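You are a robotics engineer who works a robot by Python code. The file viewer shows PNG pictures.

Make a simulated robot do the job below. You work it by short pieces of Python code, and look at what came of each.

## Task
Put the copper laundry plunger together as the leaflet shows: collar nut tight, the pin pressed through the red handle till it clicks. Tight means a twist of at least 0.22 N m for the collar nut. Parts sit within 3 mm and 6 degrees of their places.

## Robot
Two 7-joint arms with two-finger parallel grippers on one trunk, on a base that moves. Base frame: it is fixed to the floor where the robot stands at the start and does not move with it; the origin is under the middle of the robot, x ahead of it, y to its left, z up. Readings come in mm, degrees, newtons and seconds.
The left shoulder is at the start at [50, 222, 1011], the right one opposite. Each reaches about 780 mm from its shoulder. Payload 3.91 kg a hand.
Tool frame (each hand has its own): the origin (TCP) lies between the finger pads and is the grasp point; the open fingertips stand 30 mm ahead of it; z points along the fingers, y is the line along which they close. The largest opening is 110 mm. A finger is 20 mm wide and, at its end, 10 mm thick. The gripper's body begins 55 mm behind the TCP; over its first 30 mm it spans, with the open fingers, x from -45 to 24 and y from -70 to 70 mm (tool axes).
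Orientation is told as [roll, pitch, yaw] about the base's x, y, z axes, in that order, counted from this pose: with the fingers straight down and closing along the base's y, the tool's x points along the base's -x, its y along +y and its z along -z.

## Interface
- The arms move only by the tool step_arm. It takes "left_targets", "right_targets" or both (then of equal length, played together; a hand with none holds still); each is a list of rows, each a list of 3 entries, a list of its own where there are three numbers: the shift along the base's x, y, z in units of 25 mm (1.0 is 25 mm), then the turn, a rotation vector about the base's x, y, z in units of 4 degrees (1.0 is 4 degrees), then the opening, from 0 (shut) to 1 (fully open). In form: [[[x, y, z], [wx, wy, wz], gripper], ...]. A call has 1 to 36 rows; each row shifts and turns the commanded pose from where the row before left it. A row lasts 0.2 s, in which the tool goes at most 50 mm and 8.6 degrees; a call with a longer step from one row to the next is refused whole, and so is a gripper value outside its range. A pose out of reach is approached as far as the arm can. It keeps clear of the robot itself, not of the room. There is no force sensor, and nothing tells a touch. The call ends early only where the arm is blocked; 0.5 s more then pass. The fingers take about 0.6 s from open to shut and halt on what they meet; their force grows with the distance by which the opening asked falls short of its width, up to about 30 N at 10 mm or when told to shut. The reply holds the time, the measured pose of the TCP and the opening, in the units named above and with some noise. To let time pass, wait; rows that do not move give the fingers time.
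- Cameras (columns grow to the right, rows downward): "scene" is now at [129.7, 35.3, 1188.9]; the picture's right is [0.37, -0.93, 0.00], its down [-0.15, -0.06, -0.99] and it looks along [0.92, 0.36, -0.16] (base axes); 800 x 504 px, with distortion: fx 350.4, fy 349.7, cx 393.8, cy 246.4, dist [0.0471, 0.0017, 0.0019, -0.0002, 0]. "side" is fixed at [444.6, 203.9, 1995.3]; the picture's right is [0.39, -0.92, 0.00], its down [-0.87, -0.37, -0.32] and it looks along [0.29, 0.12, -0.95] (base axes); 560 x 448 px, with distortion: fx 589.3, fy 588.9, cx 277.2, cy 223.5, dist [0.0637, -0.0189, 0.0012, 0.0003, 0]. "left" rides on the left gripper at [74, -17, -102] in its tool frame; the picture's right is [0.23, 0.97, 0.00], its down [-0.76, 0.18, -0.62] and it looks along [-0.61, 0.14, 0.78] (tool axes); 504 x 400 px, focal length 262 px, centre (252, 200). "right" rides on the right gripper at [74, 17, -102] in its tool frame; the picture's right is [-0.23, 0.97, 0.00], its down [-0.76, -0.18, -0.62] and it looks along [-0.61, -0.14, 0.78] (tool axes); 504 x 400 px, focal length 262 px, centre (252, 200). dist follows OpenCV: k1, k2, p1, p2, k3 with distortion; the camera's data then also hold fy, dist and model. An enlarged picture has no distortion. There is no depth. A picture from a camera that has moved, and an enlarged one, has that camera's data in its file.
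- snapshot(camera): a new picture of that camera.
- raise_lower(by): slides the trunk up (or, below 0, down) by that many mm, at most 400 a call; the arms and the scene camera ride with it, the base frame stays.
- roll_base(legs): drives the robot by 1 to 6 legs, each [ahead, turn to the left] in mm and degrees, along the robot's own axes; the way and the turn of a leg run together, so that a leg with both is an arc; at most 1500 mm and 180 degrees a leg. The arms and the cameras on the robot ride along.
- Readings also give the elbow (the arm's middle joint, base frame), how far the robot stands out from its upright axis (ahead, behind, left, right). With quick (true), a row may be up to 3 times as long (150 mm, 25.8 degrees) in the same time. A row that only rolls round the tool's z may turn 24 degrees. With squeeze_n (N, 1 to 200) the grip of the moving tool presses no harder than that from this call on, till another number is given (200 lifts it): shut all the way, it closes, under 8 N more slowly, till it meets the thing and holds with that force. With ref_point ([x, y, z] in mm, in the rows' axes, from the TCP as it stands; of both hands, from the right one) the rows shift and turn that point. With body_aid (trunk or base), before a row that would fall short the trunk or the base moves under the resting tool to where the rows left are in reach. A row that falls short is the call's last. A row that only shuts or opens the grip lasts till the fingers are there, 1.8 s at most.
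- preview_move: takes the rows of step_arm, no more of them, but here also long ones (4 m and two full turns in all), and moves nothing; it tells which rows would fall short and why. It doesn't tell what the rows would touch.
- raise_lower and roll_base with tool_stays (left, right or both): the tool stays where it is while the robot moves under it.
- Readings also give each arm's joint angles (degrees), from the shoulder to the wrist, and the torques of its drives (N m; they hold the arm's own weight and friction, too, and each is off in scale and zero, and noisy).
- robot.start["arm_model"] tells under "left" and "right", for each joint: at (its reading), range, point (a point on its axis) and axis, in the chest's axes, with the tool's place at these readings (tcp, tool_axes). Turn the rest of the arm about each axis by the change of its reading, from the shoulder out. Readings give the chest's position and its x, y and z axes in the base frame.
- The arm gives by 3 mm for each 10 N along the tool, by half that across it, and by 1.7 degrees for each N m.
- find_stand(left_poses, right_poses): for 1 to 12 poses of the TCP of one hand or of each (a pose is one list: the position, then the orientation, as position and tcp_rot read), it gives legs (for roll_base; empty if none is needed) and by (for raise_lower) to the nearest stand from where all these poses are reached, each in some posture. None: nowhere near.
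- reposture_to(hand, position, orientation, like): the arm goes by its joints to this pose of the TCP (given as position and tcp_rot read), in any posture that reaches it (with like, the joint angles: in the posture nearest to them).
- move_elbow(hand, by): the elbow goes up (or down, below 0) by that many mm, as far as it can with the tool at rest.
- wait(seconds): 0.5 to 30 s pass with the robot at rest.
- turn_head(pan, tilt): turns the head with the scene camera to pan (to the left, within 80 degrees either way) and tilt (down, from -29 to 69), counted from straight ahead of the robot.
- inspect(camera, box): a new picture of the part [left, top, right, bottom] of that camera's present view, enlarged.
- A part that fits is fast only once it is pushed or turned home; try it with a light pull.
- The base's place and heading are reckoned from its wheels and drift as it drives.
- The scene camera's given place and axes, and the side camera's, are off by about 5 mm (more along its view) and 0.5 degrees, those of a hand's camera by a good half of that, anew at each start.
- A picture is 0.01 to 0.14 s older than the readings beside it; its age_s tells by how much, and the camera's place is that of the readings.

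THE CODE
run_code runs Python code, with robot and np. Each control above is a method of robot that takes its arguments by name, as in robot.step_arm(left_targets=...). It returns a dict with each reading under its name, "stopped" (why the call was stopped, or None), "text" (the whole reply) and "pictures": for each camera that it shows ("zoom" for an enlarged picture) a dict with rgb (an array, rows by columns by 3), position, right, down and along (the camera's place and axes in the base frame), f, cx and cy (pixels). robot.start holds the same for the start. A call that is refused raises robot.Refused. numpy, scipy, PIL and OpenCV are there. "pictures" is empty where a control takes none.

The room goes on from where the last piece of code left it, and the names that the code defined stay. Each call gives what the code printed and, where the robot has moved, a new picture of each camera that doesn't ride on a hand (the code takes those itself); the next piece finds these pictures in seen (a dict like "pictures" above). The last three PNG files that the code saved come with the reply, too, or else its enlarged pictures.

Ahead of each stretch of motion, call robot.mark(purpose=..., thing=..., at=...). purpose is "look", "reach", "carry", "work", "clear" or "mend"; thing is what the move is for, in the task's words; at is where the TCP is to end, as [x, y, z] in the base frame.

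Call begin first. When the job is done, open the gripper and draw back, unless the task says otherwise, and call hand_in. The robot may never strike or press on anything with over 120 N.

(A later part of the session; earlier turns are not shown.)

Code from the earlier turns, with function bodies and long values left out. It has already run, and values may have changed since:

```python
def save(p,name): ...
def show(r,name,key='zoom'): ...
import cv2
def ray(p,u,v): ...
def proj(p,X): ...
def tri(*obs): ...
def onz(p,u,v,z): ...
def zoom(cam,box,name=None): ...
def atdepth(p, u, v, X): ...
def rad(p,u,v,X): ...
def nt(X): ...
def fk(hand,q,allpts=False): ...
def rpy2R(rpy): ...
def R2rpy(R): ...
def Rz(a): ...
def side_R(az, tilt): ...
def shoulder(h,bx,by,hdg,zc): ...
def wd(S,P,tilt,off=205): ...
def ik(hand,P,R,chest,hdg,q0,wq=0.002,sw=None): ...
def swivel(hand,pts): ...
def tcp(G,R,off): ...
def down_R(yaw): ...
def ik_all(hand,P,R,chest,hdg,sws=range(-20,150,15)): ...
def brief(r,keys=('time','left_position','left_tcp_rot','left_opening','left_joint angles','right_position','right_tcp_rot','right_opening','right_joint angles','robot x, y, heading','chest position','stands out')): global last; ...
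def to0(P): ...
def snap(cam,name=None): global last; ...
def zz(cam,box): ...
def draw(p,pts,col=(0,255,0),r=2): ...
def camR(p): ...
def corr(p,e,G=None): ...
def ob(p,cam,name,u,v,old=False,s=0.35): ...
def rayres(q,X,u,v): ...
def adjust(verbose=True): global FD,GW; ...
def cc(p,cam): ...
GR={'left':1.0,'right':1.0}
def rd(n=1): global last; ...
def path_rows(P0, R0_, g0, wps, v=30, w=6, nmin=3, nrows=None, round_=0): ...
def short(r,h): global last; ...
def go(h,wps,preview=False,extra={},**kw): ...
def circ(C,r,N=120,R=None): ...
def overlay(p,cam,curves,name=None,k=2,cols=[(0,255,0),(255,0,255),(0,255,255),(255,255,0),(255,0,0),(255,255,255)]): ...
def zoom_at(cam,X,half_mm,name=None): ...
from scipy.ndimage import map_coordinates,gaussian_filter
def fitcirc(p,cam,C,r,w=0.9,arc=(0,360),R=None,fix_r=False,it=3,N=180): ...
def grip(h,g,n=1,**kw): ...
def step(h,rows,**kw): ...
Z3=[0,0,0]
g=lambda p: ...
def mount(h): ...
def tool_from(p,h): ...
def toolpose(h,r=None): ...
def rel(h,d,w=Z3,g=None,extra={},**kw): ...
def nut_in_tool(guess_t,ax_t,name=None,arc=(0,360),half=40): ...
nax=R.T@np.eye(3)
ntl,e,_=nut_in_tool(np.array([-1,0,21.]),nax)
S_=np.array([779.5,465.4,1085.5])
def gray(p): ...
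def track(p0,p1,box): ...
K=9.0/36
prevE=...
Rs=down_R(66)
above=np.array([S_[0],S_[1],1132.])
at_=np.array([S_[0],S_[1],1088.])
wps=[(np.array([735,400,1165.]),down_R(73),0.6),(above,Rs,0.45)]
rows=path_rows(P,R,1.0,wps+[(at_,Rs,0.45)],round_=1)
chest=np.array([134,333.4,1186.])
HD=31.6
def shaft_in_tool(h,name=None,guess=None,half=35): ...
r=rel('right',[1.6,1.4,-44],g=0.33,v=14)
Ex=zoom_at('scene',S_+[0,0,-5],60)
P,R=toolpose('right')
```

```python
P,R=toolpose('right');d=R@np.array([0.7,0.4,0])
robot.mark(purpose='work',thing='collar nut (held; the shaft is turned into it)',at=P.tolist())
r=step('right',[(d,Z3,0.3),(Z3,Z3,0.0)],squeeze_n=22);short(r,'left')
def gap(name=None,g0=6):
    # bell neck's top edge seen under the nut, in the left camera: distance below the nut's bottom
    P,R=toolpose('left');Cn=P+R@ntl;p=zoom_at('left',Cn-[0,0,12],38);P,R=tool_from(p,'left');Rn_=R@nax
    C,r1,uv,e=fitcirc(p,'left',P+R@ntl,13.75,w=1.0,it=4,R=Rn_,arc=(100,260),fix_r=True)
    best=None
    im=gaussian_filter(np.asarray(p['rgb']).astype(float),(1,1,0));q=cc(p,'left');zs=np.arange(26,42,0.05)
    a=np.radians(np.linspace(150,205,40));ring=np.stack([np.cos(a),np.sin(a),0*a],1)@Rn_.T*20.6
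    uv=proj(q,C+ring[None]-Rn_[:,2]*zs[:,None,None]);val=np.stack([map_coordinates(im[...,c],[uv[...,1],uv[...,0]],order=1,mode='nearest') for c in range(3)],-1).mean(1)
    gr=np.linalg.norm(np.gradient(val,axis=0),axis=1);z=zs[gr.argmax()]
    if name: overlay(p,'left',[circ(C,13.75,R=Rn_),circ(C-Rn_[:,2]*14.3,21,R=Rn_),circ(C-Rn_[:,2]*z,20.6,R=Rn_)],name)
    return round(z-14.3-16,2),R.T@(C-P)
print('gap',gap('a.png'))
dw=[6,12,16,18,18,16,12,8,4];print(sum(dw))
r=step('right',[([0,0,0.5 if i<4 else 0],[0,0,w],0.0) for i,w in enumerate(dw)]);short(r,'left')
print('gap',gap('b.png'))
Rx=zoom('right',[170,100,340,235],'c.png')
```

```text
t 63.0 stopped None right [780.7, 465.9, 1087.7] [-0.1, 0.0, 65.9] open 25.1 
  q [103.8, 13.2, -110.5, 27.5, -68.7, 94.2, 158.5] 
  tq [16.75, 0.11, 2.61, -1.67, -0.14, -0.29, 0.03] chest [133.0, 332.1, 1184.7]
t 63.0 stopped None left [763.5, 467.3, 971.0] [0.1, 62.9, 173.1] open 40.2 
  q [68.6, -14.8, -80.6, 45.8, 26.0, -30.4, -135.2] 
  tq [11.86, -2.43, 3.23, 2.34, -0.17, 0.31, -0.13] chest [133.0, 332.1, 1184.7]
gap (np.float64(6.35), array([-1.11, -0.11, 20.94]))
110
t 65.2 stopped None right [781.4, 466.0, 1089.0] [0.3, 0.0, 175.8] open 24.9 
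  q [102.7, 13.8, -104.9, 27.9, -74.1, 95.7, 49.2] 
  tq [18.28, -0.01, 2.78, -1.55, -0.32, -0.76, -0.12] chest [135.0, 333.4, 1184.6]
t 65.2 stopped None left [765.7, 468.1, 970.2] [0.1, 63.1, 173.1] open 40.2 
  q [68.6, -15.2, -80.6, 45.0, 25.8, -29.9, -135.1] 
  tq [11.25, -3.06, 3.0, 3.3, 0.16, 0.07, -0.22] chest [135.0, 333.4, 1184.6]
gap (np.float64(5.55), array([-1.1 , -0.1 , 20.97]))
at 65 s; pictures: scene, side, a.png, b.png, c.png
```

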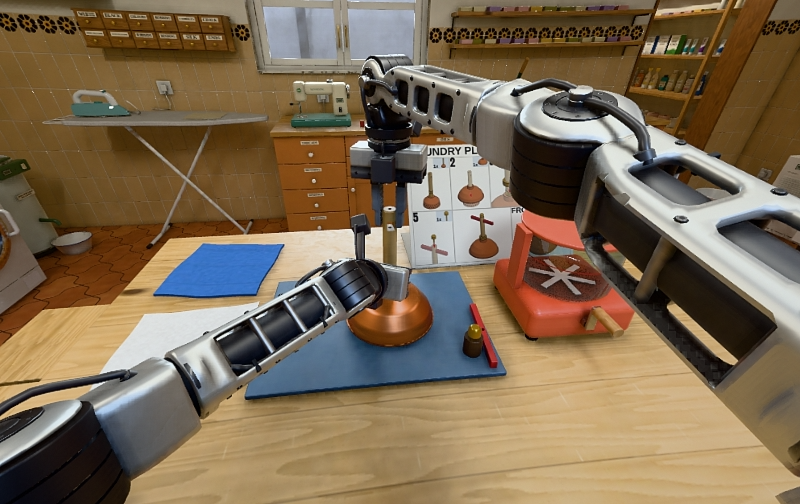

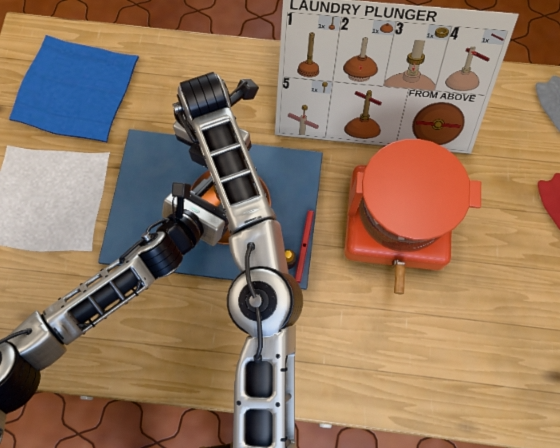

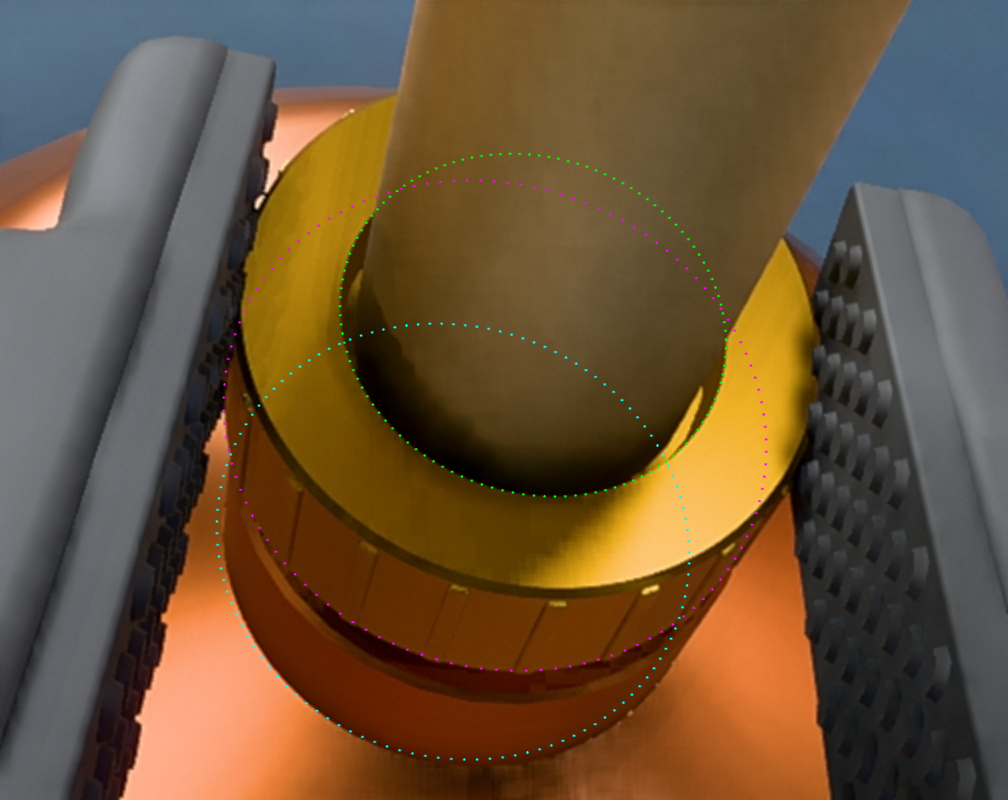

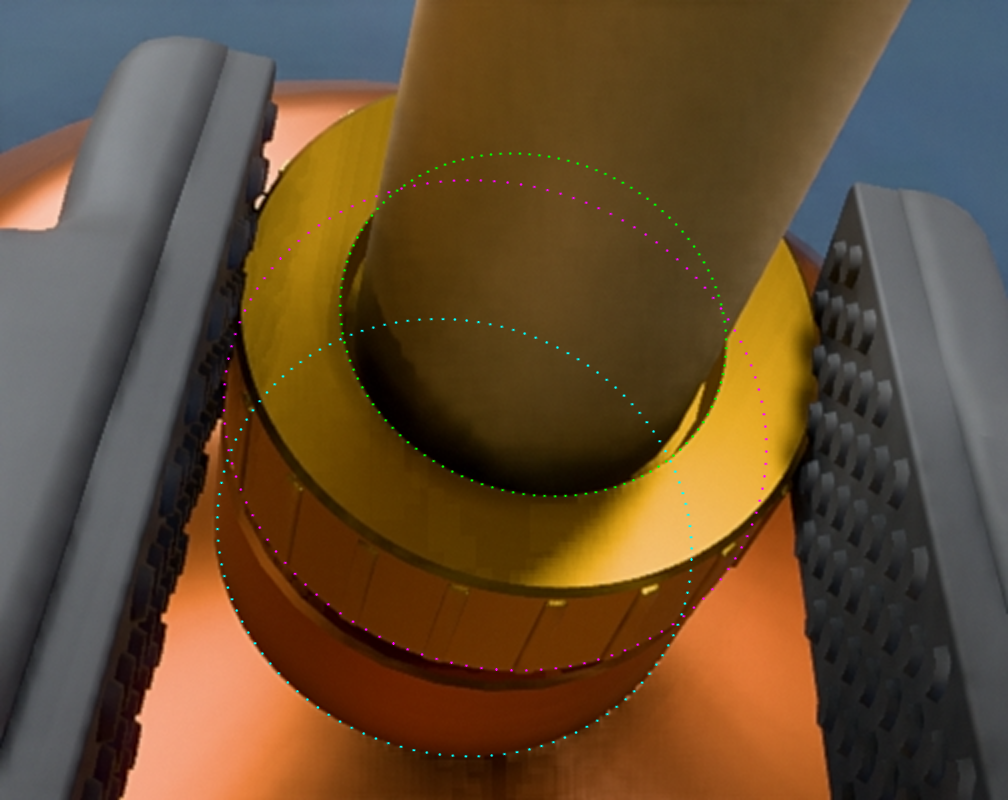

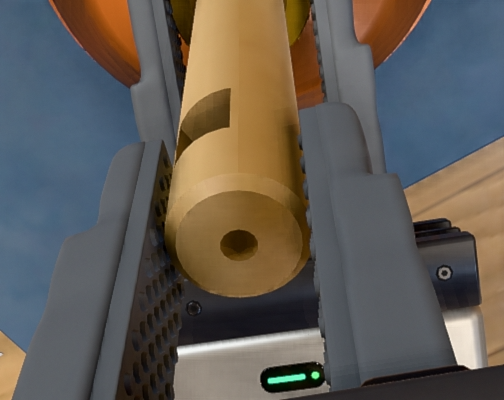

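```python
Eref=prevE
def heights(name=None):
    e_=zoom('scene',[345,240,425,310]);d,mx=track(Eref,e_,[480,230,620,380]);d2,mx2=track(Eref,e_,[660,20,790,190])
    p=zoom('scene',[355,185,425,235]);C,r1,uv,e=fitcirc(p,'scene',[780.4,465.6,1086.5],3.1,w=2.0,it=5)
    o,dd=ray(cc(p,'scene'),*uv);tt=(780.4-o[0])/dd[0];X=o+dd*tt
    if name: overlay(p,'scene',[circ(C,r1),circ(C,10.55)],name,k=1)
    print('left hand down',round((d[1]-d2[1])*K,2),'side',round((d[0]-d2[0])*0.21,2),mx,'| shaft top',X,r1,'| cam',p['position'])
heights('a.png')
Lx=zoom_at('left',toolpose('left')[0]+toolpose('left')[1]@ntl-[0,0,20],60,'b.png')
Ex=zoom('scene',[330,250,460,360],'c.png')
```

```text
left hand down -0.61 side -0.24 0.95 | shaft top [ 780.4   465.46 1086.47] 3.0795716371792263 | cam [ 260.5  369.5 1329. ]
at 65 s; pictures: a.png, b.png, c.png
```

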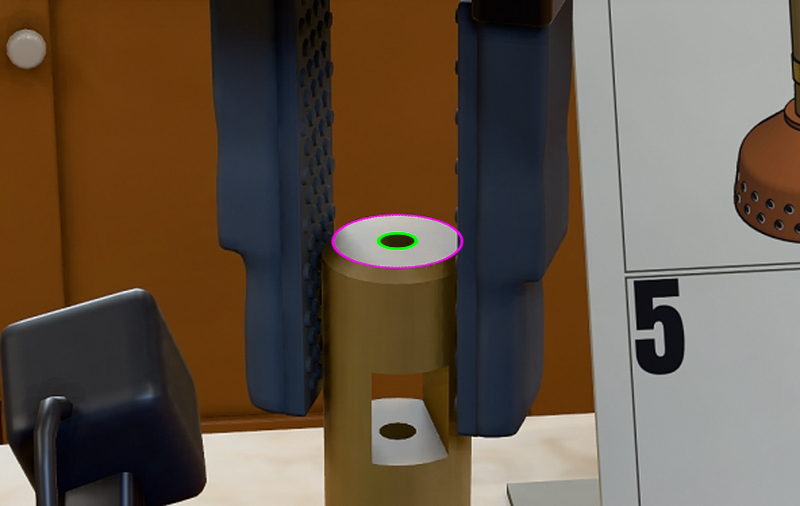

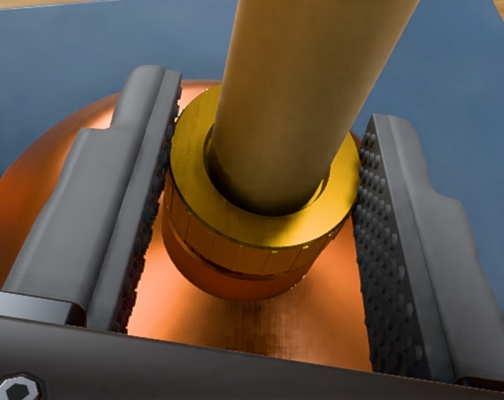

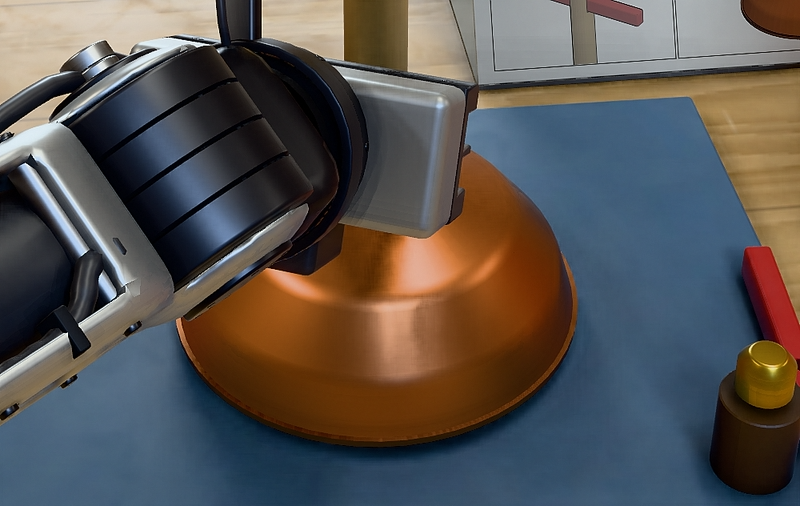

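```python
dw=[8,16,20,22,22,22,22,22,20,18,12,6];print(sum(dw))
r=step('right',[([0,0,0.05],[0,0,w],0.0) for i,w in enumerate(dw)]);short(r,'left')
print('gap',gap('b.png'))
heights('a.png')
Rx=zoom('right',[170,100,340,235],'c.png')
```

```text
210
t 68.0 stopped None right [781.4, 466.1, 1088.8] [-0.1, 0.3, 26.0] open 24.8 
  q [100.9, 13.9, -97.1, 27.3, -81.3, 97.6, -160.9] 
  tq [18.93, -1.29, 3.51, -0.55, 0.18, -0.58, -0.15] chest [135.2, 333.5, 1184.5]
t 68.0 stopped None left [765.9, 467.0, 969.0] [0.4, 63.2, 173.4] open 40.2 
  q [68.5, -15.1, -80.6, 45.1, 25.8, -29.9, -135.1] 
  tq [11.9, -3.05, 3.4, 3.3, -0.07, 0.36, -0.21] chest [135.2, 333.5, 1184.5]
gap (np.float64(7.85), array([-1.09, -0.1 , 20.99]))
left hand down 0.18 side -0.32 0.96 | shaft top [ 780.4   466.01 1086.7 ] 3.092350005444481 | cam [ 260.8  369.6 1329. ]
at 68 s; pictures: scene, side, b.png, a.png, c.png
```

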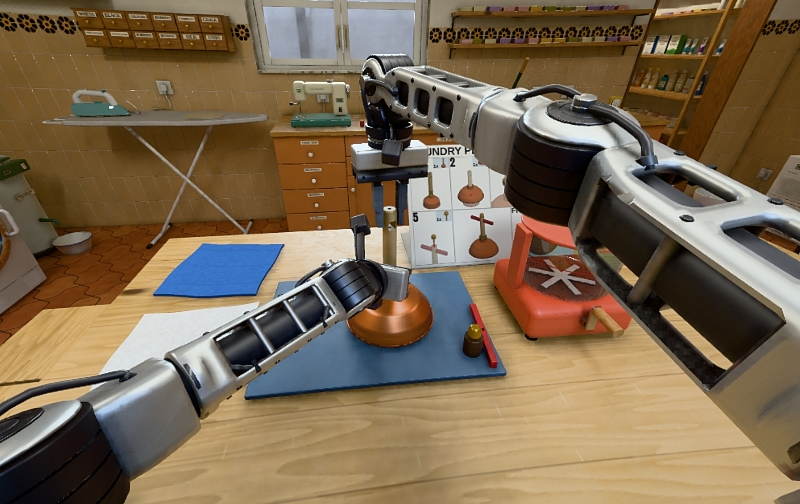

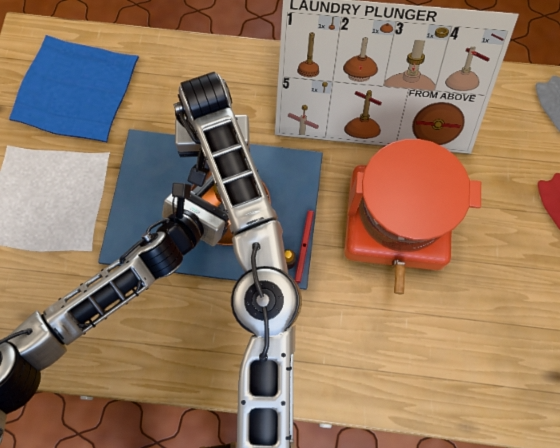

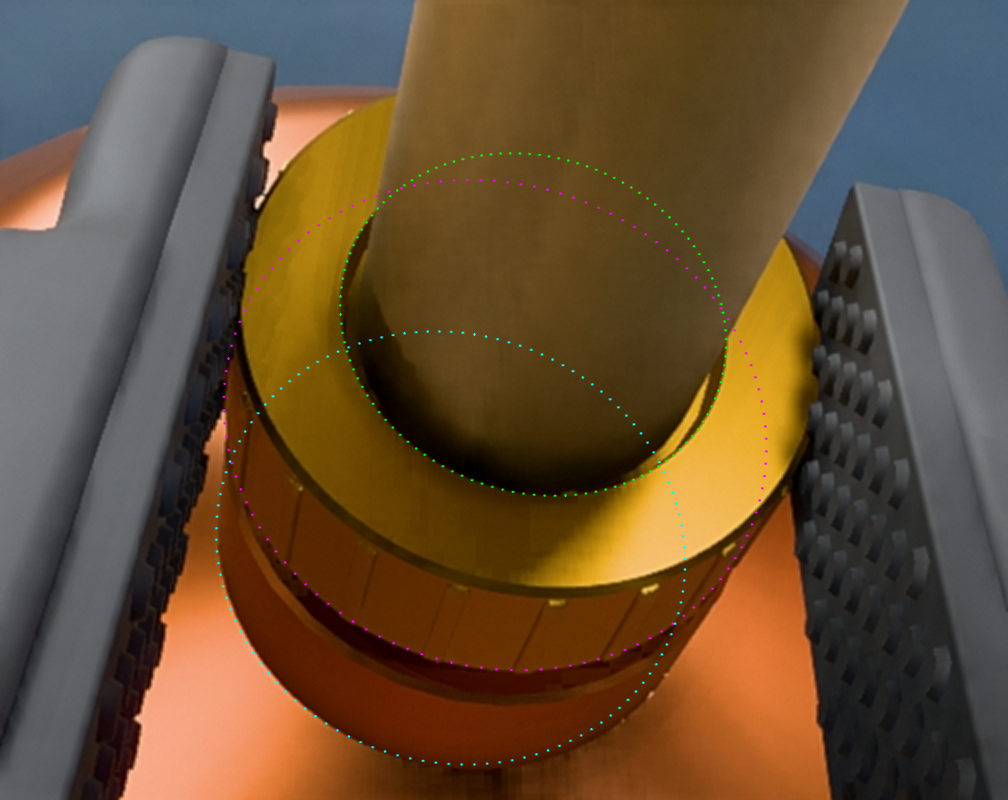

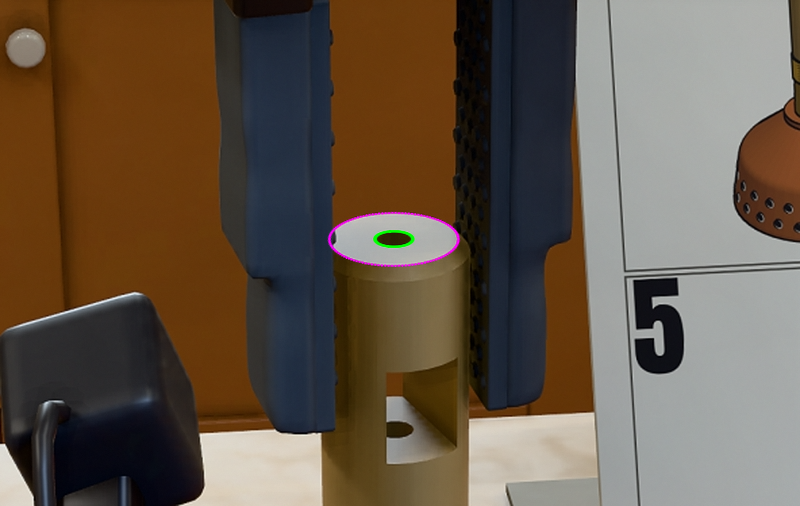

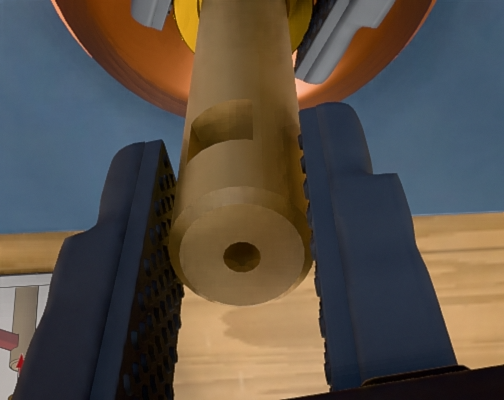

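```python
P,R=toolpose('right')
Rx,C2,r2,uv2=shaft_in_tool('right','a.png',guess=P+R@np.array([-1.5,0,2.]))
def slot_az(p,cam,top,u,v,which):
    # azimuth of a point on the shaft's wall seen at (u,v)
    o,d=ray(cc(p,cam),u,v);w=o[:2]-top[:2];a=d[:2]@d[:2];b=2*w@d[:2];c=w@w-12.5**2;tt=(-b-np.sqrt(b*b-4*a*c))/(2*a);X=o+d*tt
    return np.degrees(np.arctan2(X[1]-top[1],X[0]-top[0])),X[2]-top[2]
p=zoom('scene',[355,185,425,235]);top=np.array([780.4,466.0,1086.7])
for u,v in [(386,372),(457,358),(386,463),(457,446)]: print(slot_az(p,'scene',top,u,v,0))
Lt=zoom_at('left',toolpose('left')[0]+toolpose('left')[1]@ntl,16,'b.png')
```

```text
hole [ 782.21  467.58 1087.66] 3.094306978847033 0.020627387265094388 top [ 782.19  467.57 1087.66] 10.389542262398082 0.021043093385270772 scaled [ 783.31  467.83 1086.04] in tool [-0.55 -0.12  2.  ] [-1.68 -0.38  3.63]
(np.float64(-175.23018464146193), np.float64(-18.13805513062175))
(np.float64(-113.15787037871847), np.float64(-18.309517490402413))
(np.float64(-175.55257840130415), np.float64(-34.87804930853076))
(np.float64(-112.33085652436016), np.float64(-34.6671257309024))
at 68 s; pictures: a.png, b.png
```

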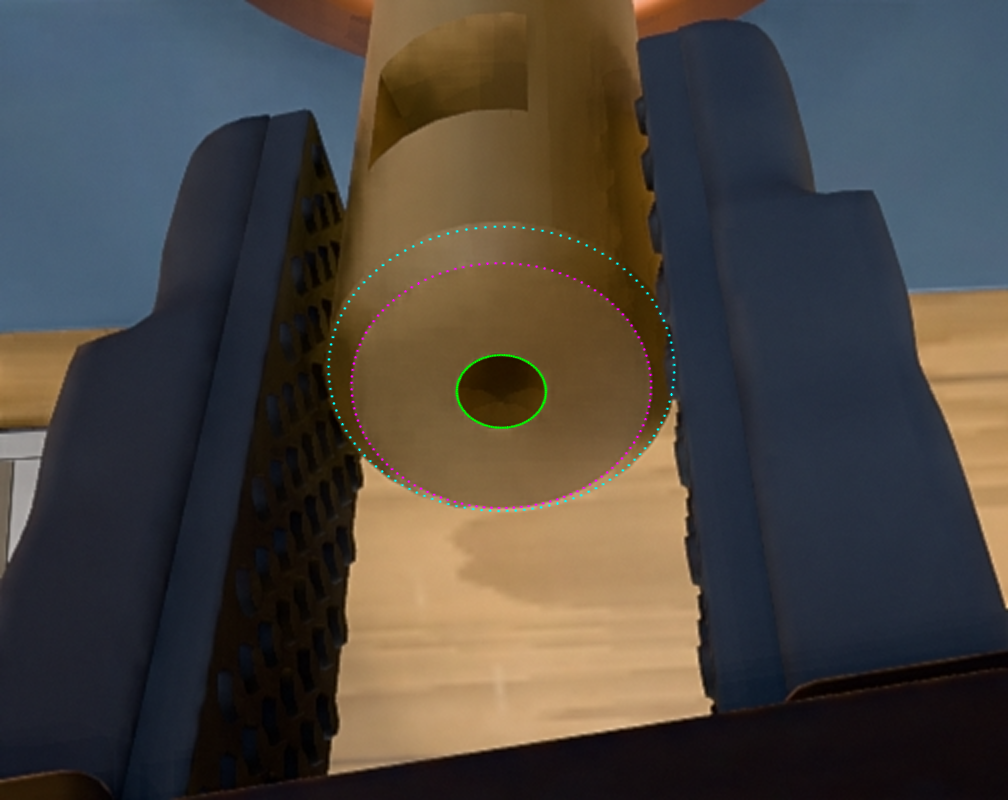

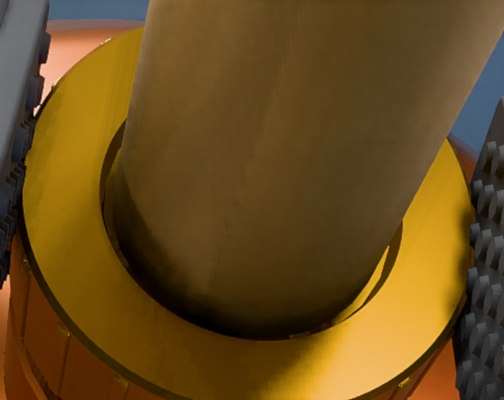

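```python
def step2(L,Rr,**kw):
    f=lambda rows:[[(np.array(d,float)/25).tolist(),(np.array(w,float)/4).tolist(),float(g)] for d,w,g in rows]
    r=robot.step_arm(left_targets=f(L),right_targets=f(Rr),**kw);GR['left']=L[-1][2];GR['right']=Rr[-1][2];short(r,'right');short(r,'left');return r
def thread_overlay(name,ds=(0,2,4)):
    P,R=toolpose('left');p=zoom_at('left',P+R@ntl,16);P,R=tool_from(p,'left');Rn_=R@nax
    C,r1,uv,e=fitcirc(p,'left',P+R@ntl,13.75,w=1.0,it=4,R=Rn_,arc=(100,260),fix_r=True)
    overlay(p,'left',[circ(C-Rn_[:,2]*d,12.5,R=Rn_) for d in ds],name);return p
thread_overlay('a.png',(2,3,4,5))
robot.mark(purpose='work',thing='collar nut (held; the shaft is turned into it)',at=[780,465,1089])
r=step2([([0,0,1.0],Z3,0),([0,0,1.5],Z3,0),([0,0,1.0],Z3,0)],[(Z3,Z3,0),(Z3,Z3,0.3),(Z3,Z3,0.36)])
dw=[10,20,23,23,23,23,23,23,23,23,23,23,23,22,15,7];print(sum(dw))
r=step('right',[(Z3,[0,0,-w],0.36) for w in dw]);short(r,'left')
heights()
P,R=toolpose('right')
Rx,C2,r2,uv2=shaft_in_tool('right','b.png',guess=P+R@np.array([0,0,2.]))
thread_overlay('c.png',(2,3,4,5));
```

```text
t 69.3 stopped None right [782.2, 465.8, 1090.7] [0.0, 0.1, 26.1] open 38.9 
  q [101.1, 14.4, -97.1, 28.4, -81.2, 97.6, -160.4] 
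  tq [16.09, -0.28, 2.86, -0.39, 0.04, -0.04, 0.08] chest [135.5, 333.6, 1184.5]
t 69.3 stopped None left [765.1, 467.2, 970.1] [-0.3, 62.7, 172.8] open 40.2 
  q [68.6, -14.8, -80.7, 45.9, 26.0, -30.7, -135.2] 
  tq [18.48, -4.02, 5.97, 3.6, -0.62, 1.38, -0.08] chest [135.5, 333.6, 1184.5]
327
t 72.9 stopped None right [780.1, 463.5, 1089.5] [0.1, -0.2, 58.8] open 38.9 
  q [104.9, 14.3, -111.9, 29.8, -67.2, 93.7, 166.5] 
  tq [15.9, -0.08, 2.63, -1.33, 0.0, -0.03, -0.01] chest [134.8, 333.7, 1185.2]
t 72.9 stopped None left [764.9, 467.0, 970.5] [-0.4, 62.5, 172.7] open 40.2 
  q [68.7, -14.8, -80.8, 46.0, 26.2, -30.9, -135.4] 
  tq [18.66, -4.15, 6.53, 4.14, -0.82, 1.67, 0.0] chest [134.8, 333.7, 1185.2]
left hand down 0.77 side -0.02 0.96 | shaft top [ 780.4   465.34 1086.19] 3.0903656905407346 | cam [ 261.3  369.8 1329.4]
hole [ 780.59  465.36 1089.52] 3.061378034134107 0.02037270007281311 top [ 780.57  465.36 1089.52] 10.27812005277087 0.02680507776309179 scaled [ 781.94  466.75 1086.74] in tool [ 0.78 -0.44  2.  ] [-1.12 -0.9   4.78]
at 73 s; pictures: scene, side, a.png, b.png, c.png
```

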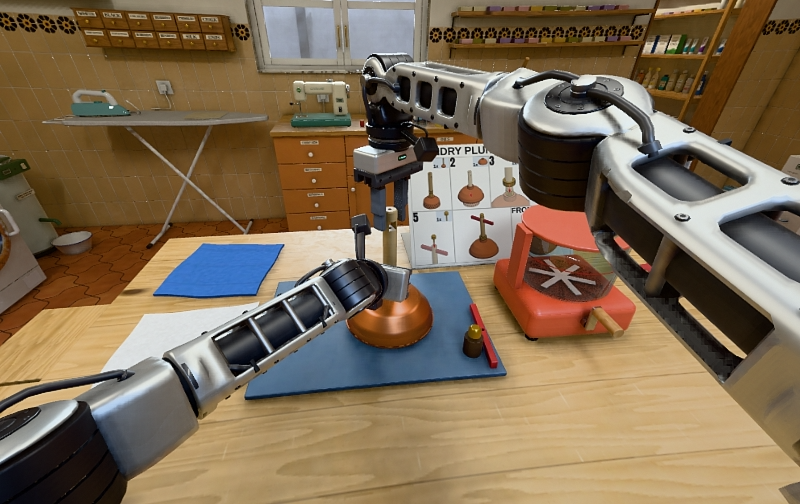

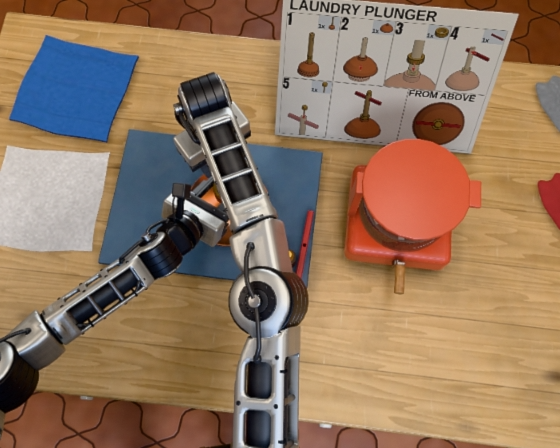

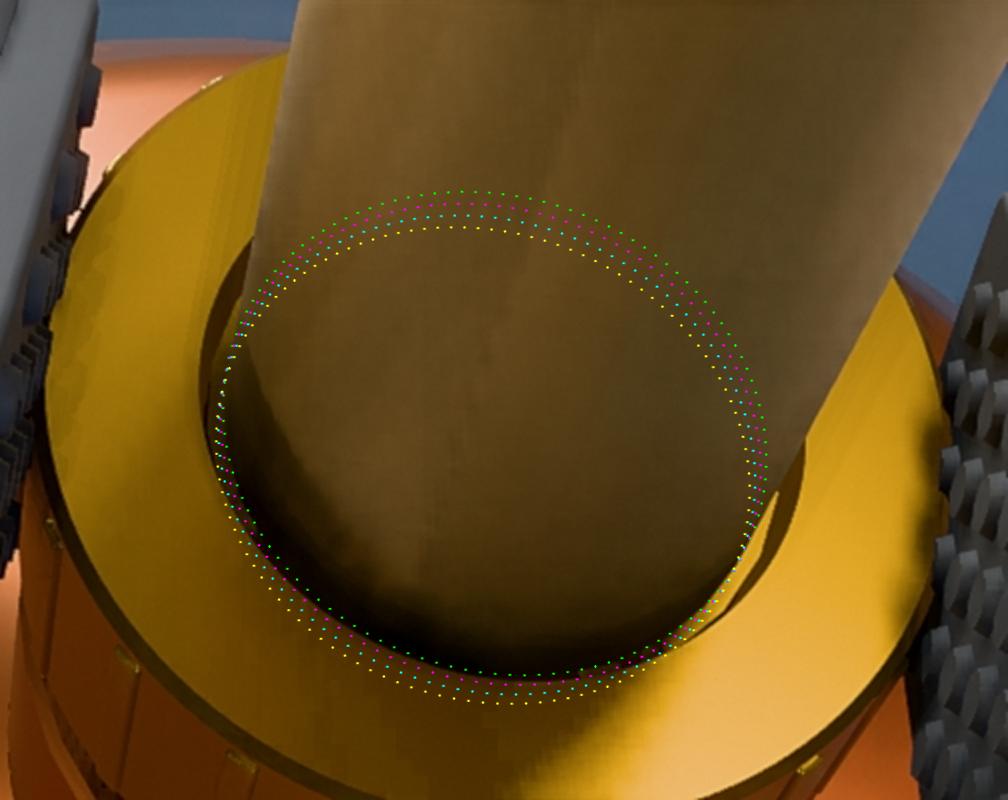

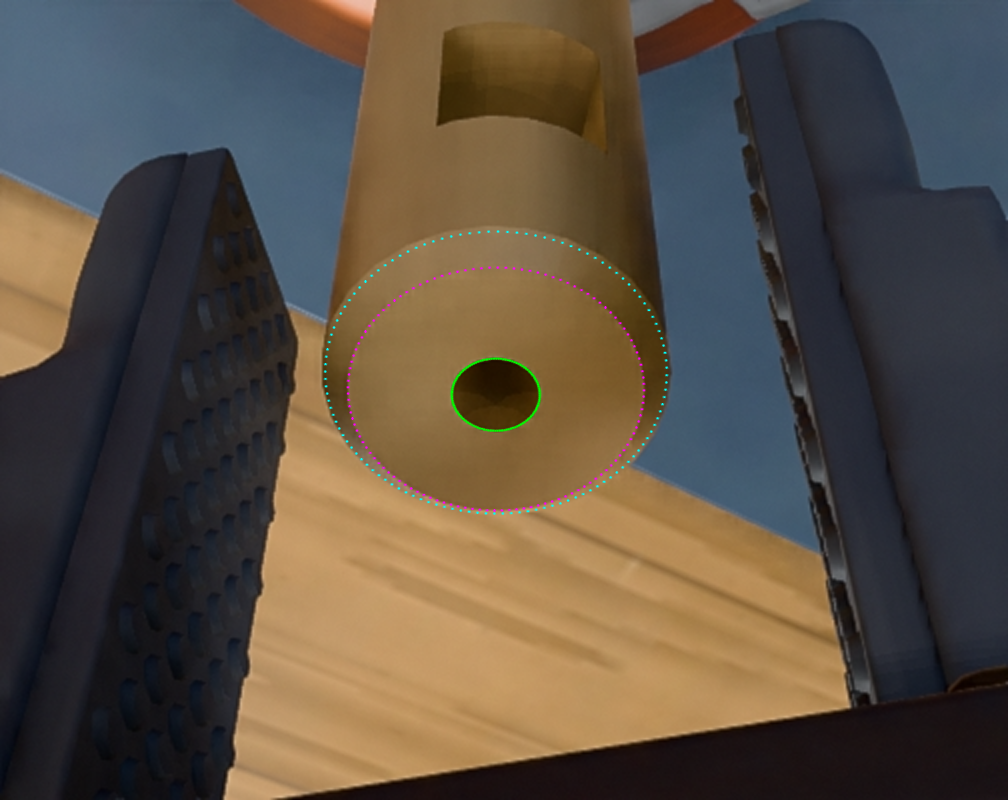

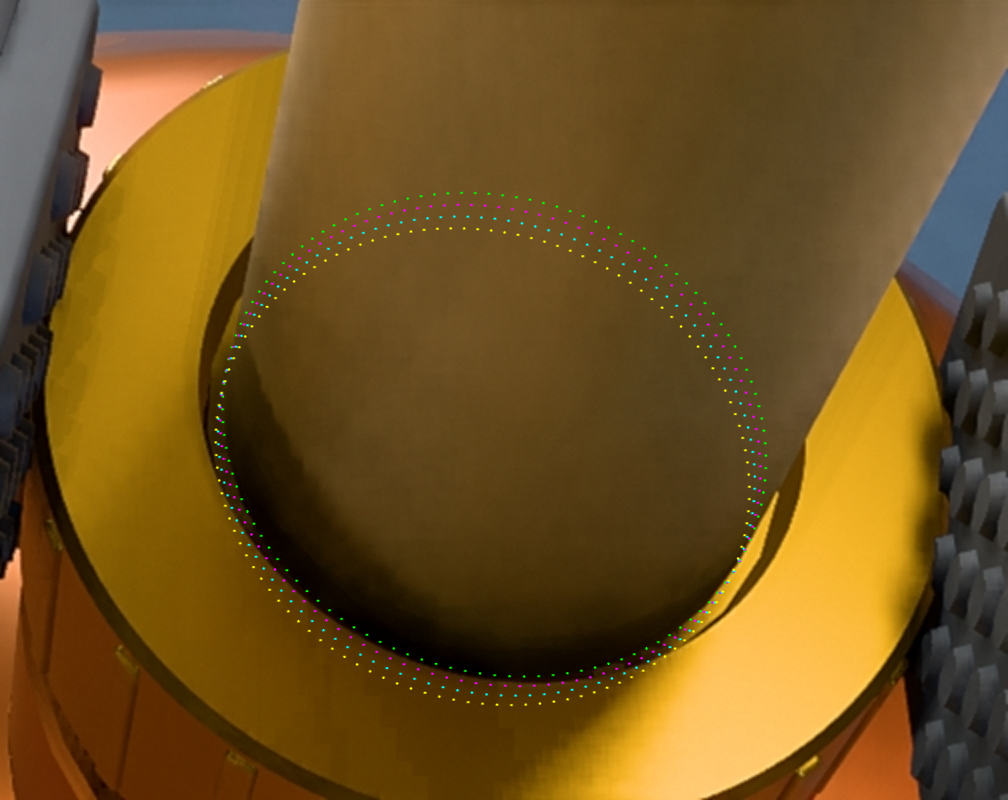

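```python
P,R=toolpose('right');d=R@np.array([-0.9,-0.9,1.5])
r=step2([([0,0,1.0],Z3,0),(Z3,Z3,0)],[(d,Z3,0.3),(Z3,Z3,0.0)],squeeze_n=200)
heights()
dw=[8,16,21,23,23,23,23,23,23,23,23,23,23,22,18,10,5];print(sum(dw))
r=step('right',[([0,0,1.6*w/330],[0,0,w],0.0) for w in dw]);short(r,'left')
heights('a.png')
P,R=toolpose('right')
Rx,C2,r2,uv2=shaft_in_tool('right','b.png',guess=P+R@np.array([0,0,3.]))
thread_overlay('c.png',(-1,0,1,2));
```

```text
t 73.6 stopped None right [781.5, 465.5, 1090.4] [0.2, 0.0, 58.8] open 24.3 
  q [104.5, 13.6, -111.8, 28.2, -67.2, 94.1, 165.7] 
  tq [14.2, -0.12, 2.2, -1.54, -0.2, -0.24, -0.03] chest [134.7, 333.8, 1185.2]
t 73.6 stopped None left [764.6, 467.3, 970.6] [-0.2, 62.4, 172.8] open 40.2 
  q [68.8, -14.7, -80.8, 46.1, 26.5, -31.1, -135.4] 
  tq [19.99, -4.41, 7.06, 5.08, -1.0, 2.02, -0.02] chest [134.7, 333.8, 1185.2]
left hand down 0.58 side -0.19 0.96 | shaft top [ 780.4   465.43 1086.39] 2.9844770941046934 | cam [ 261.2  369.8 1329.4]
330
t 77.5 stopped None right [782.8, 465.5, 1091.6] [0.3, 0.3, 29.1] open 24.3 
  q [101.2, 13.7, -97.0, 26.7, -80.9, 97.8, -164.2] 
  tq [13.85, -1.22, 2.18, 0.04, 0.17, -0.11, -0.01] chest [134.7, 333.9, 1185.2]
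t 77.5 stopped None left [763.7, 466.1, 970.0] [0.2, 62.5, 173.3] open 40.2 
  q [68.8, -14.8, -80.7, 45.9, 26.5, -31.0, -135.4] 
  tq [20.66, -4.95, 7.27, 5.33, -1.05, 2.38, -0.22] chest [134.7, 333.9, 1185.2]
left hand down -0.29 side -0.26 0.96 | shaft top [ 780.4   465.96 1085.84] 4.021237253801375 | cam [ 261.3  369.9 1329.4]
hole [ 781.88  466.73 1090.38] 3.0929663518077453 0.019964479714231542 top [ 781.85  466.71 1090.38] 10.400558088296075 0.02882919753597584 scaled [ 782.88  467.   1088.86] in tool [ 0.37 -0.02  3.  ] [-0.67 -0.27  4.52]
at 77 s; pictures: scene, side, a.png, b.png, c.png
```

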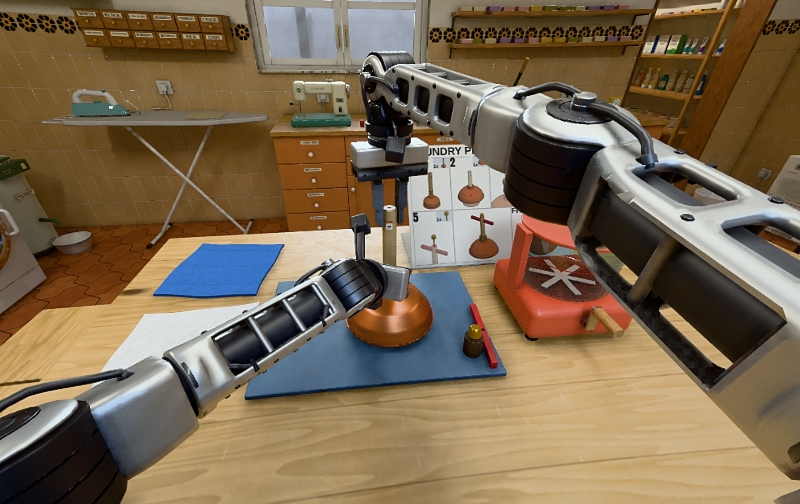

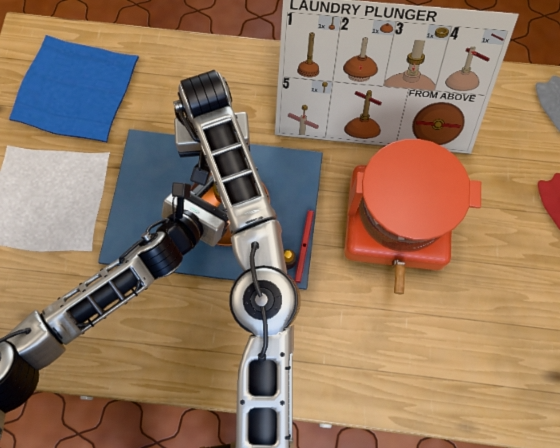

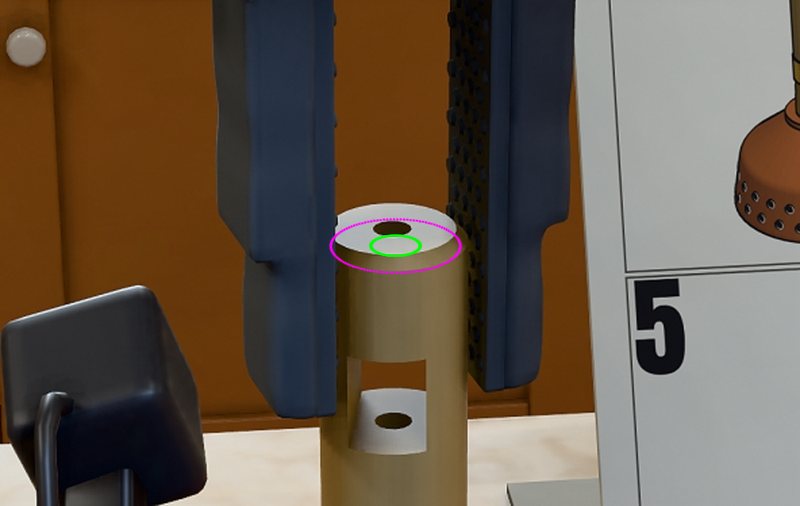

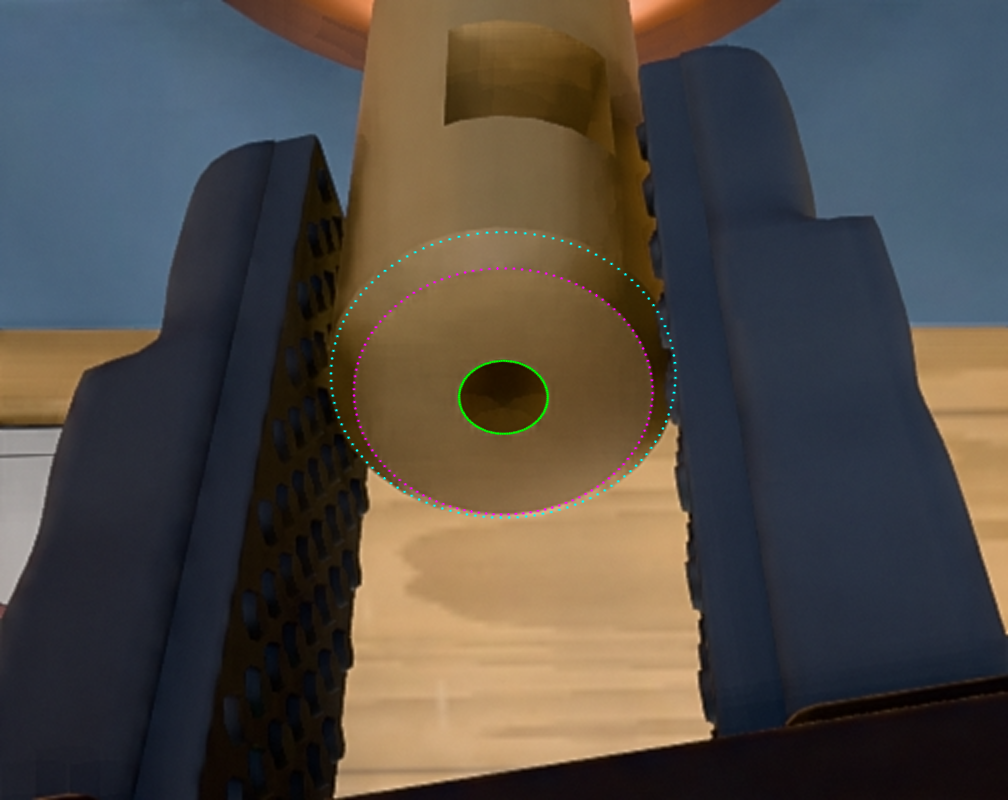

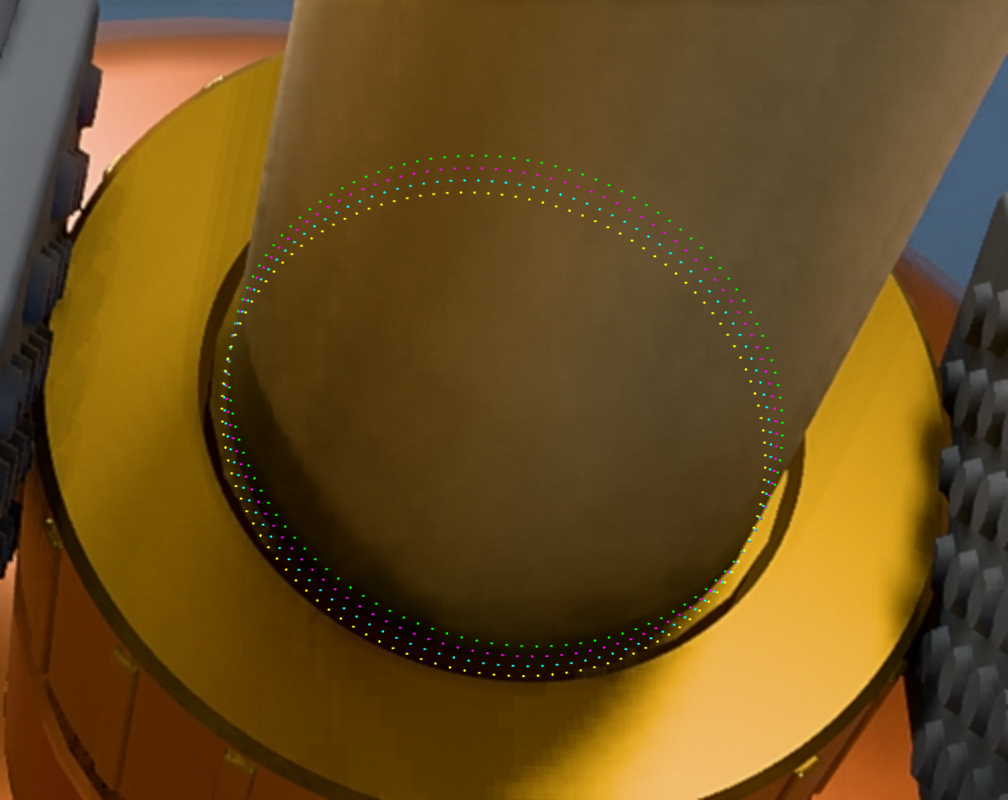

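```python
def heights(name=None):
    e_=zoom('scene',[345,240,425,310]);d,mx=track(Eref,e_,[480,230,620,380]);d2,mx2=track(Eref,e_,[660,20,790,190])
    p=zoom('scene',[355,185,425,235]);g_=gray(p);sub=g_[190:275,355:435]
    m=(cv2.GaussianBlur(sub,(0,0),1)<75).astype(np.uint8);nl,lab,st,cen=cv2.connectedComponentsWithStats(m)
    c=[cen[i] for i in range(1,nl) if 250<st[i,4]<650 and 30<st[i,2]<45 and st[i,3]<22]
    X=None
    if c:
        uv=c[0]+[355,190];o,dd=ray(cc(p,'scene'),*uv);X=o+dd*(780.4-o[0])/dd[0]
    if name: save(p,name)
    dn=(d[1]-d2[1])*K
    print('left hand down',round(dn,2),'side',round((d[0]-d2[0])*0.21,2),mx,'| shaft top',X,'| travel',None if X is None else round(X[2]-1085.7+dn,2))
heights()
r=step2([([0,0,-1.0],Z3,0),([0,0,-1.2],Z3,0)],[([0,0,-1.0],Z3,0.0),([0,0,-1.0],Z3,0.36)])
dw=[10,20,23,23,23,23,23,23,23,23,23,23,23,23,16,8];print(sum(dw))
r=step('right',[(Z3,[0,0,-w],0.36) for w in dw]);short(r,'left')
heights('a.png')
P,R=toolpose('right')
Rx,C2,r2,uv2=shaft_in_tool('right','b.png',guess=P+R@np.array([0,0,3.]))
print(gap('c.png'))
```

```text
left hand down -0.29 side -0.26 0.96 | shaft top [ 780.4   466.5  1088.79] | travel 2.79
t 78.9 stopped None right [782.0, 467.2, 1087.4] [0.2, 0.3, 29.1] open 39.6 
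  q [100.9, 14.0, -97.1, 27.5, -80.9, 97.4, -163.7] 
  tq [16.07, 0.18, 2.63, -0.26, 0.03, 0.06, 0.06] chest [134.8, 333.8, 1185.2]
t 78.9 stopped None left [763.9, 467.1, 968.2] [-0.4, 62.5, 172.7] open 40.2 
  q [68.6, -14.9, -80.8, 45.7, 26.2, -30.7, -135.4] 
  tq [18.62, -3.58, 6.54, 4.06, -0.81, 1.69, -0.01] chest [134.8, 333.8, 1185.2]
330
t 82.5 stopped None right [781.8, 467.2, 1087.6] [0.3, 0.2, 58.8] open 39.6 
  q [104.1, 13.2, -111.6, 27.8, -67.5, 94.1, 165.9] 
  tq [16.12, 0.35, 2.77, -1.6, -0.02, 0.08, 0.0] chest [135.3, 332.6, 1187.5]
t 82.5 stopped None left [763.7, 467.0, 967.7] [-0.4, 62.5, 172.7] open 40.2 
  q [68.4, -14.9, -80.9, 45.6, 25.9, -30.5, -135.2] 
  tq [18.38, -3.5, 6.49, 4.37, -0.91, 1.58, 0.04] chest [135.3, 332.6, 1187.5]
left hand down 2.97 side 0.22 0.95 | shaft top [ 780.4   465.52 1086.32] | travel 3.58
hole [ 781.85  466.2  1086.01] 3.137072708818708 0.02049221370555654 top [ 781.82  466.2  1086.01] 10.52783189282829 0.02771556082988602 scaled [ 781.93  466.31 1085.79] in tool [ 0.84 -1.6   3.  ] [ 0.69 -1.64  3.22]
(np.float64(5.9), array([-1.12, -0.16, 20.92]))
at 83 s; pictures: scene, side, a.png, b.png, c.png
```

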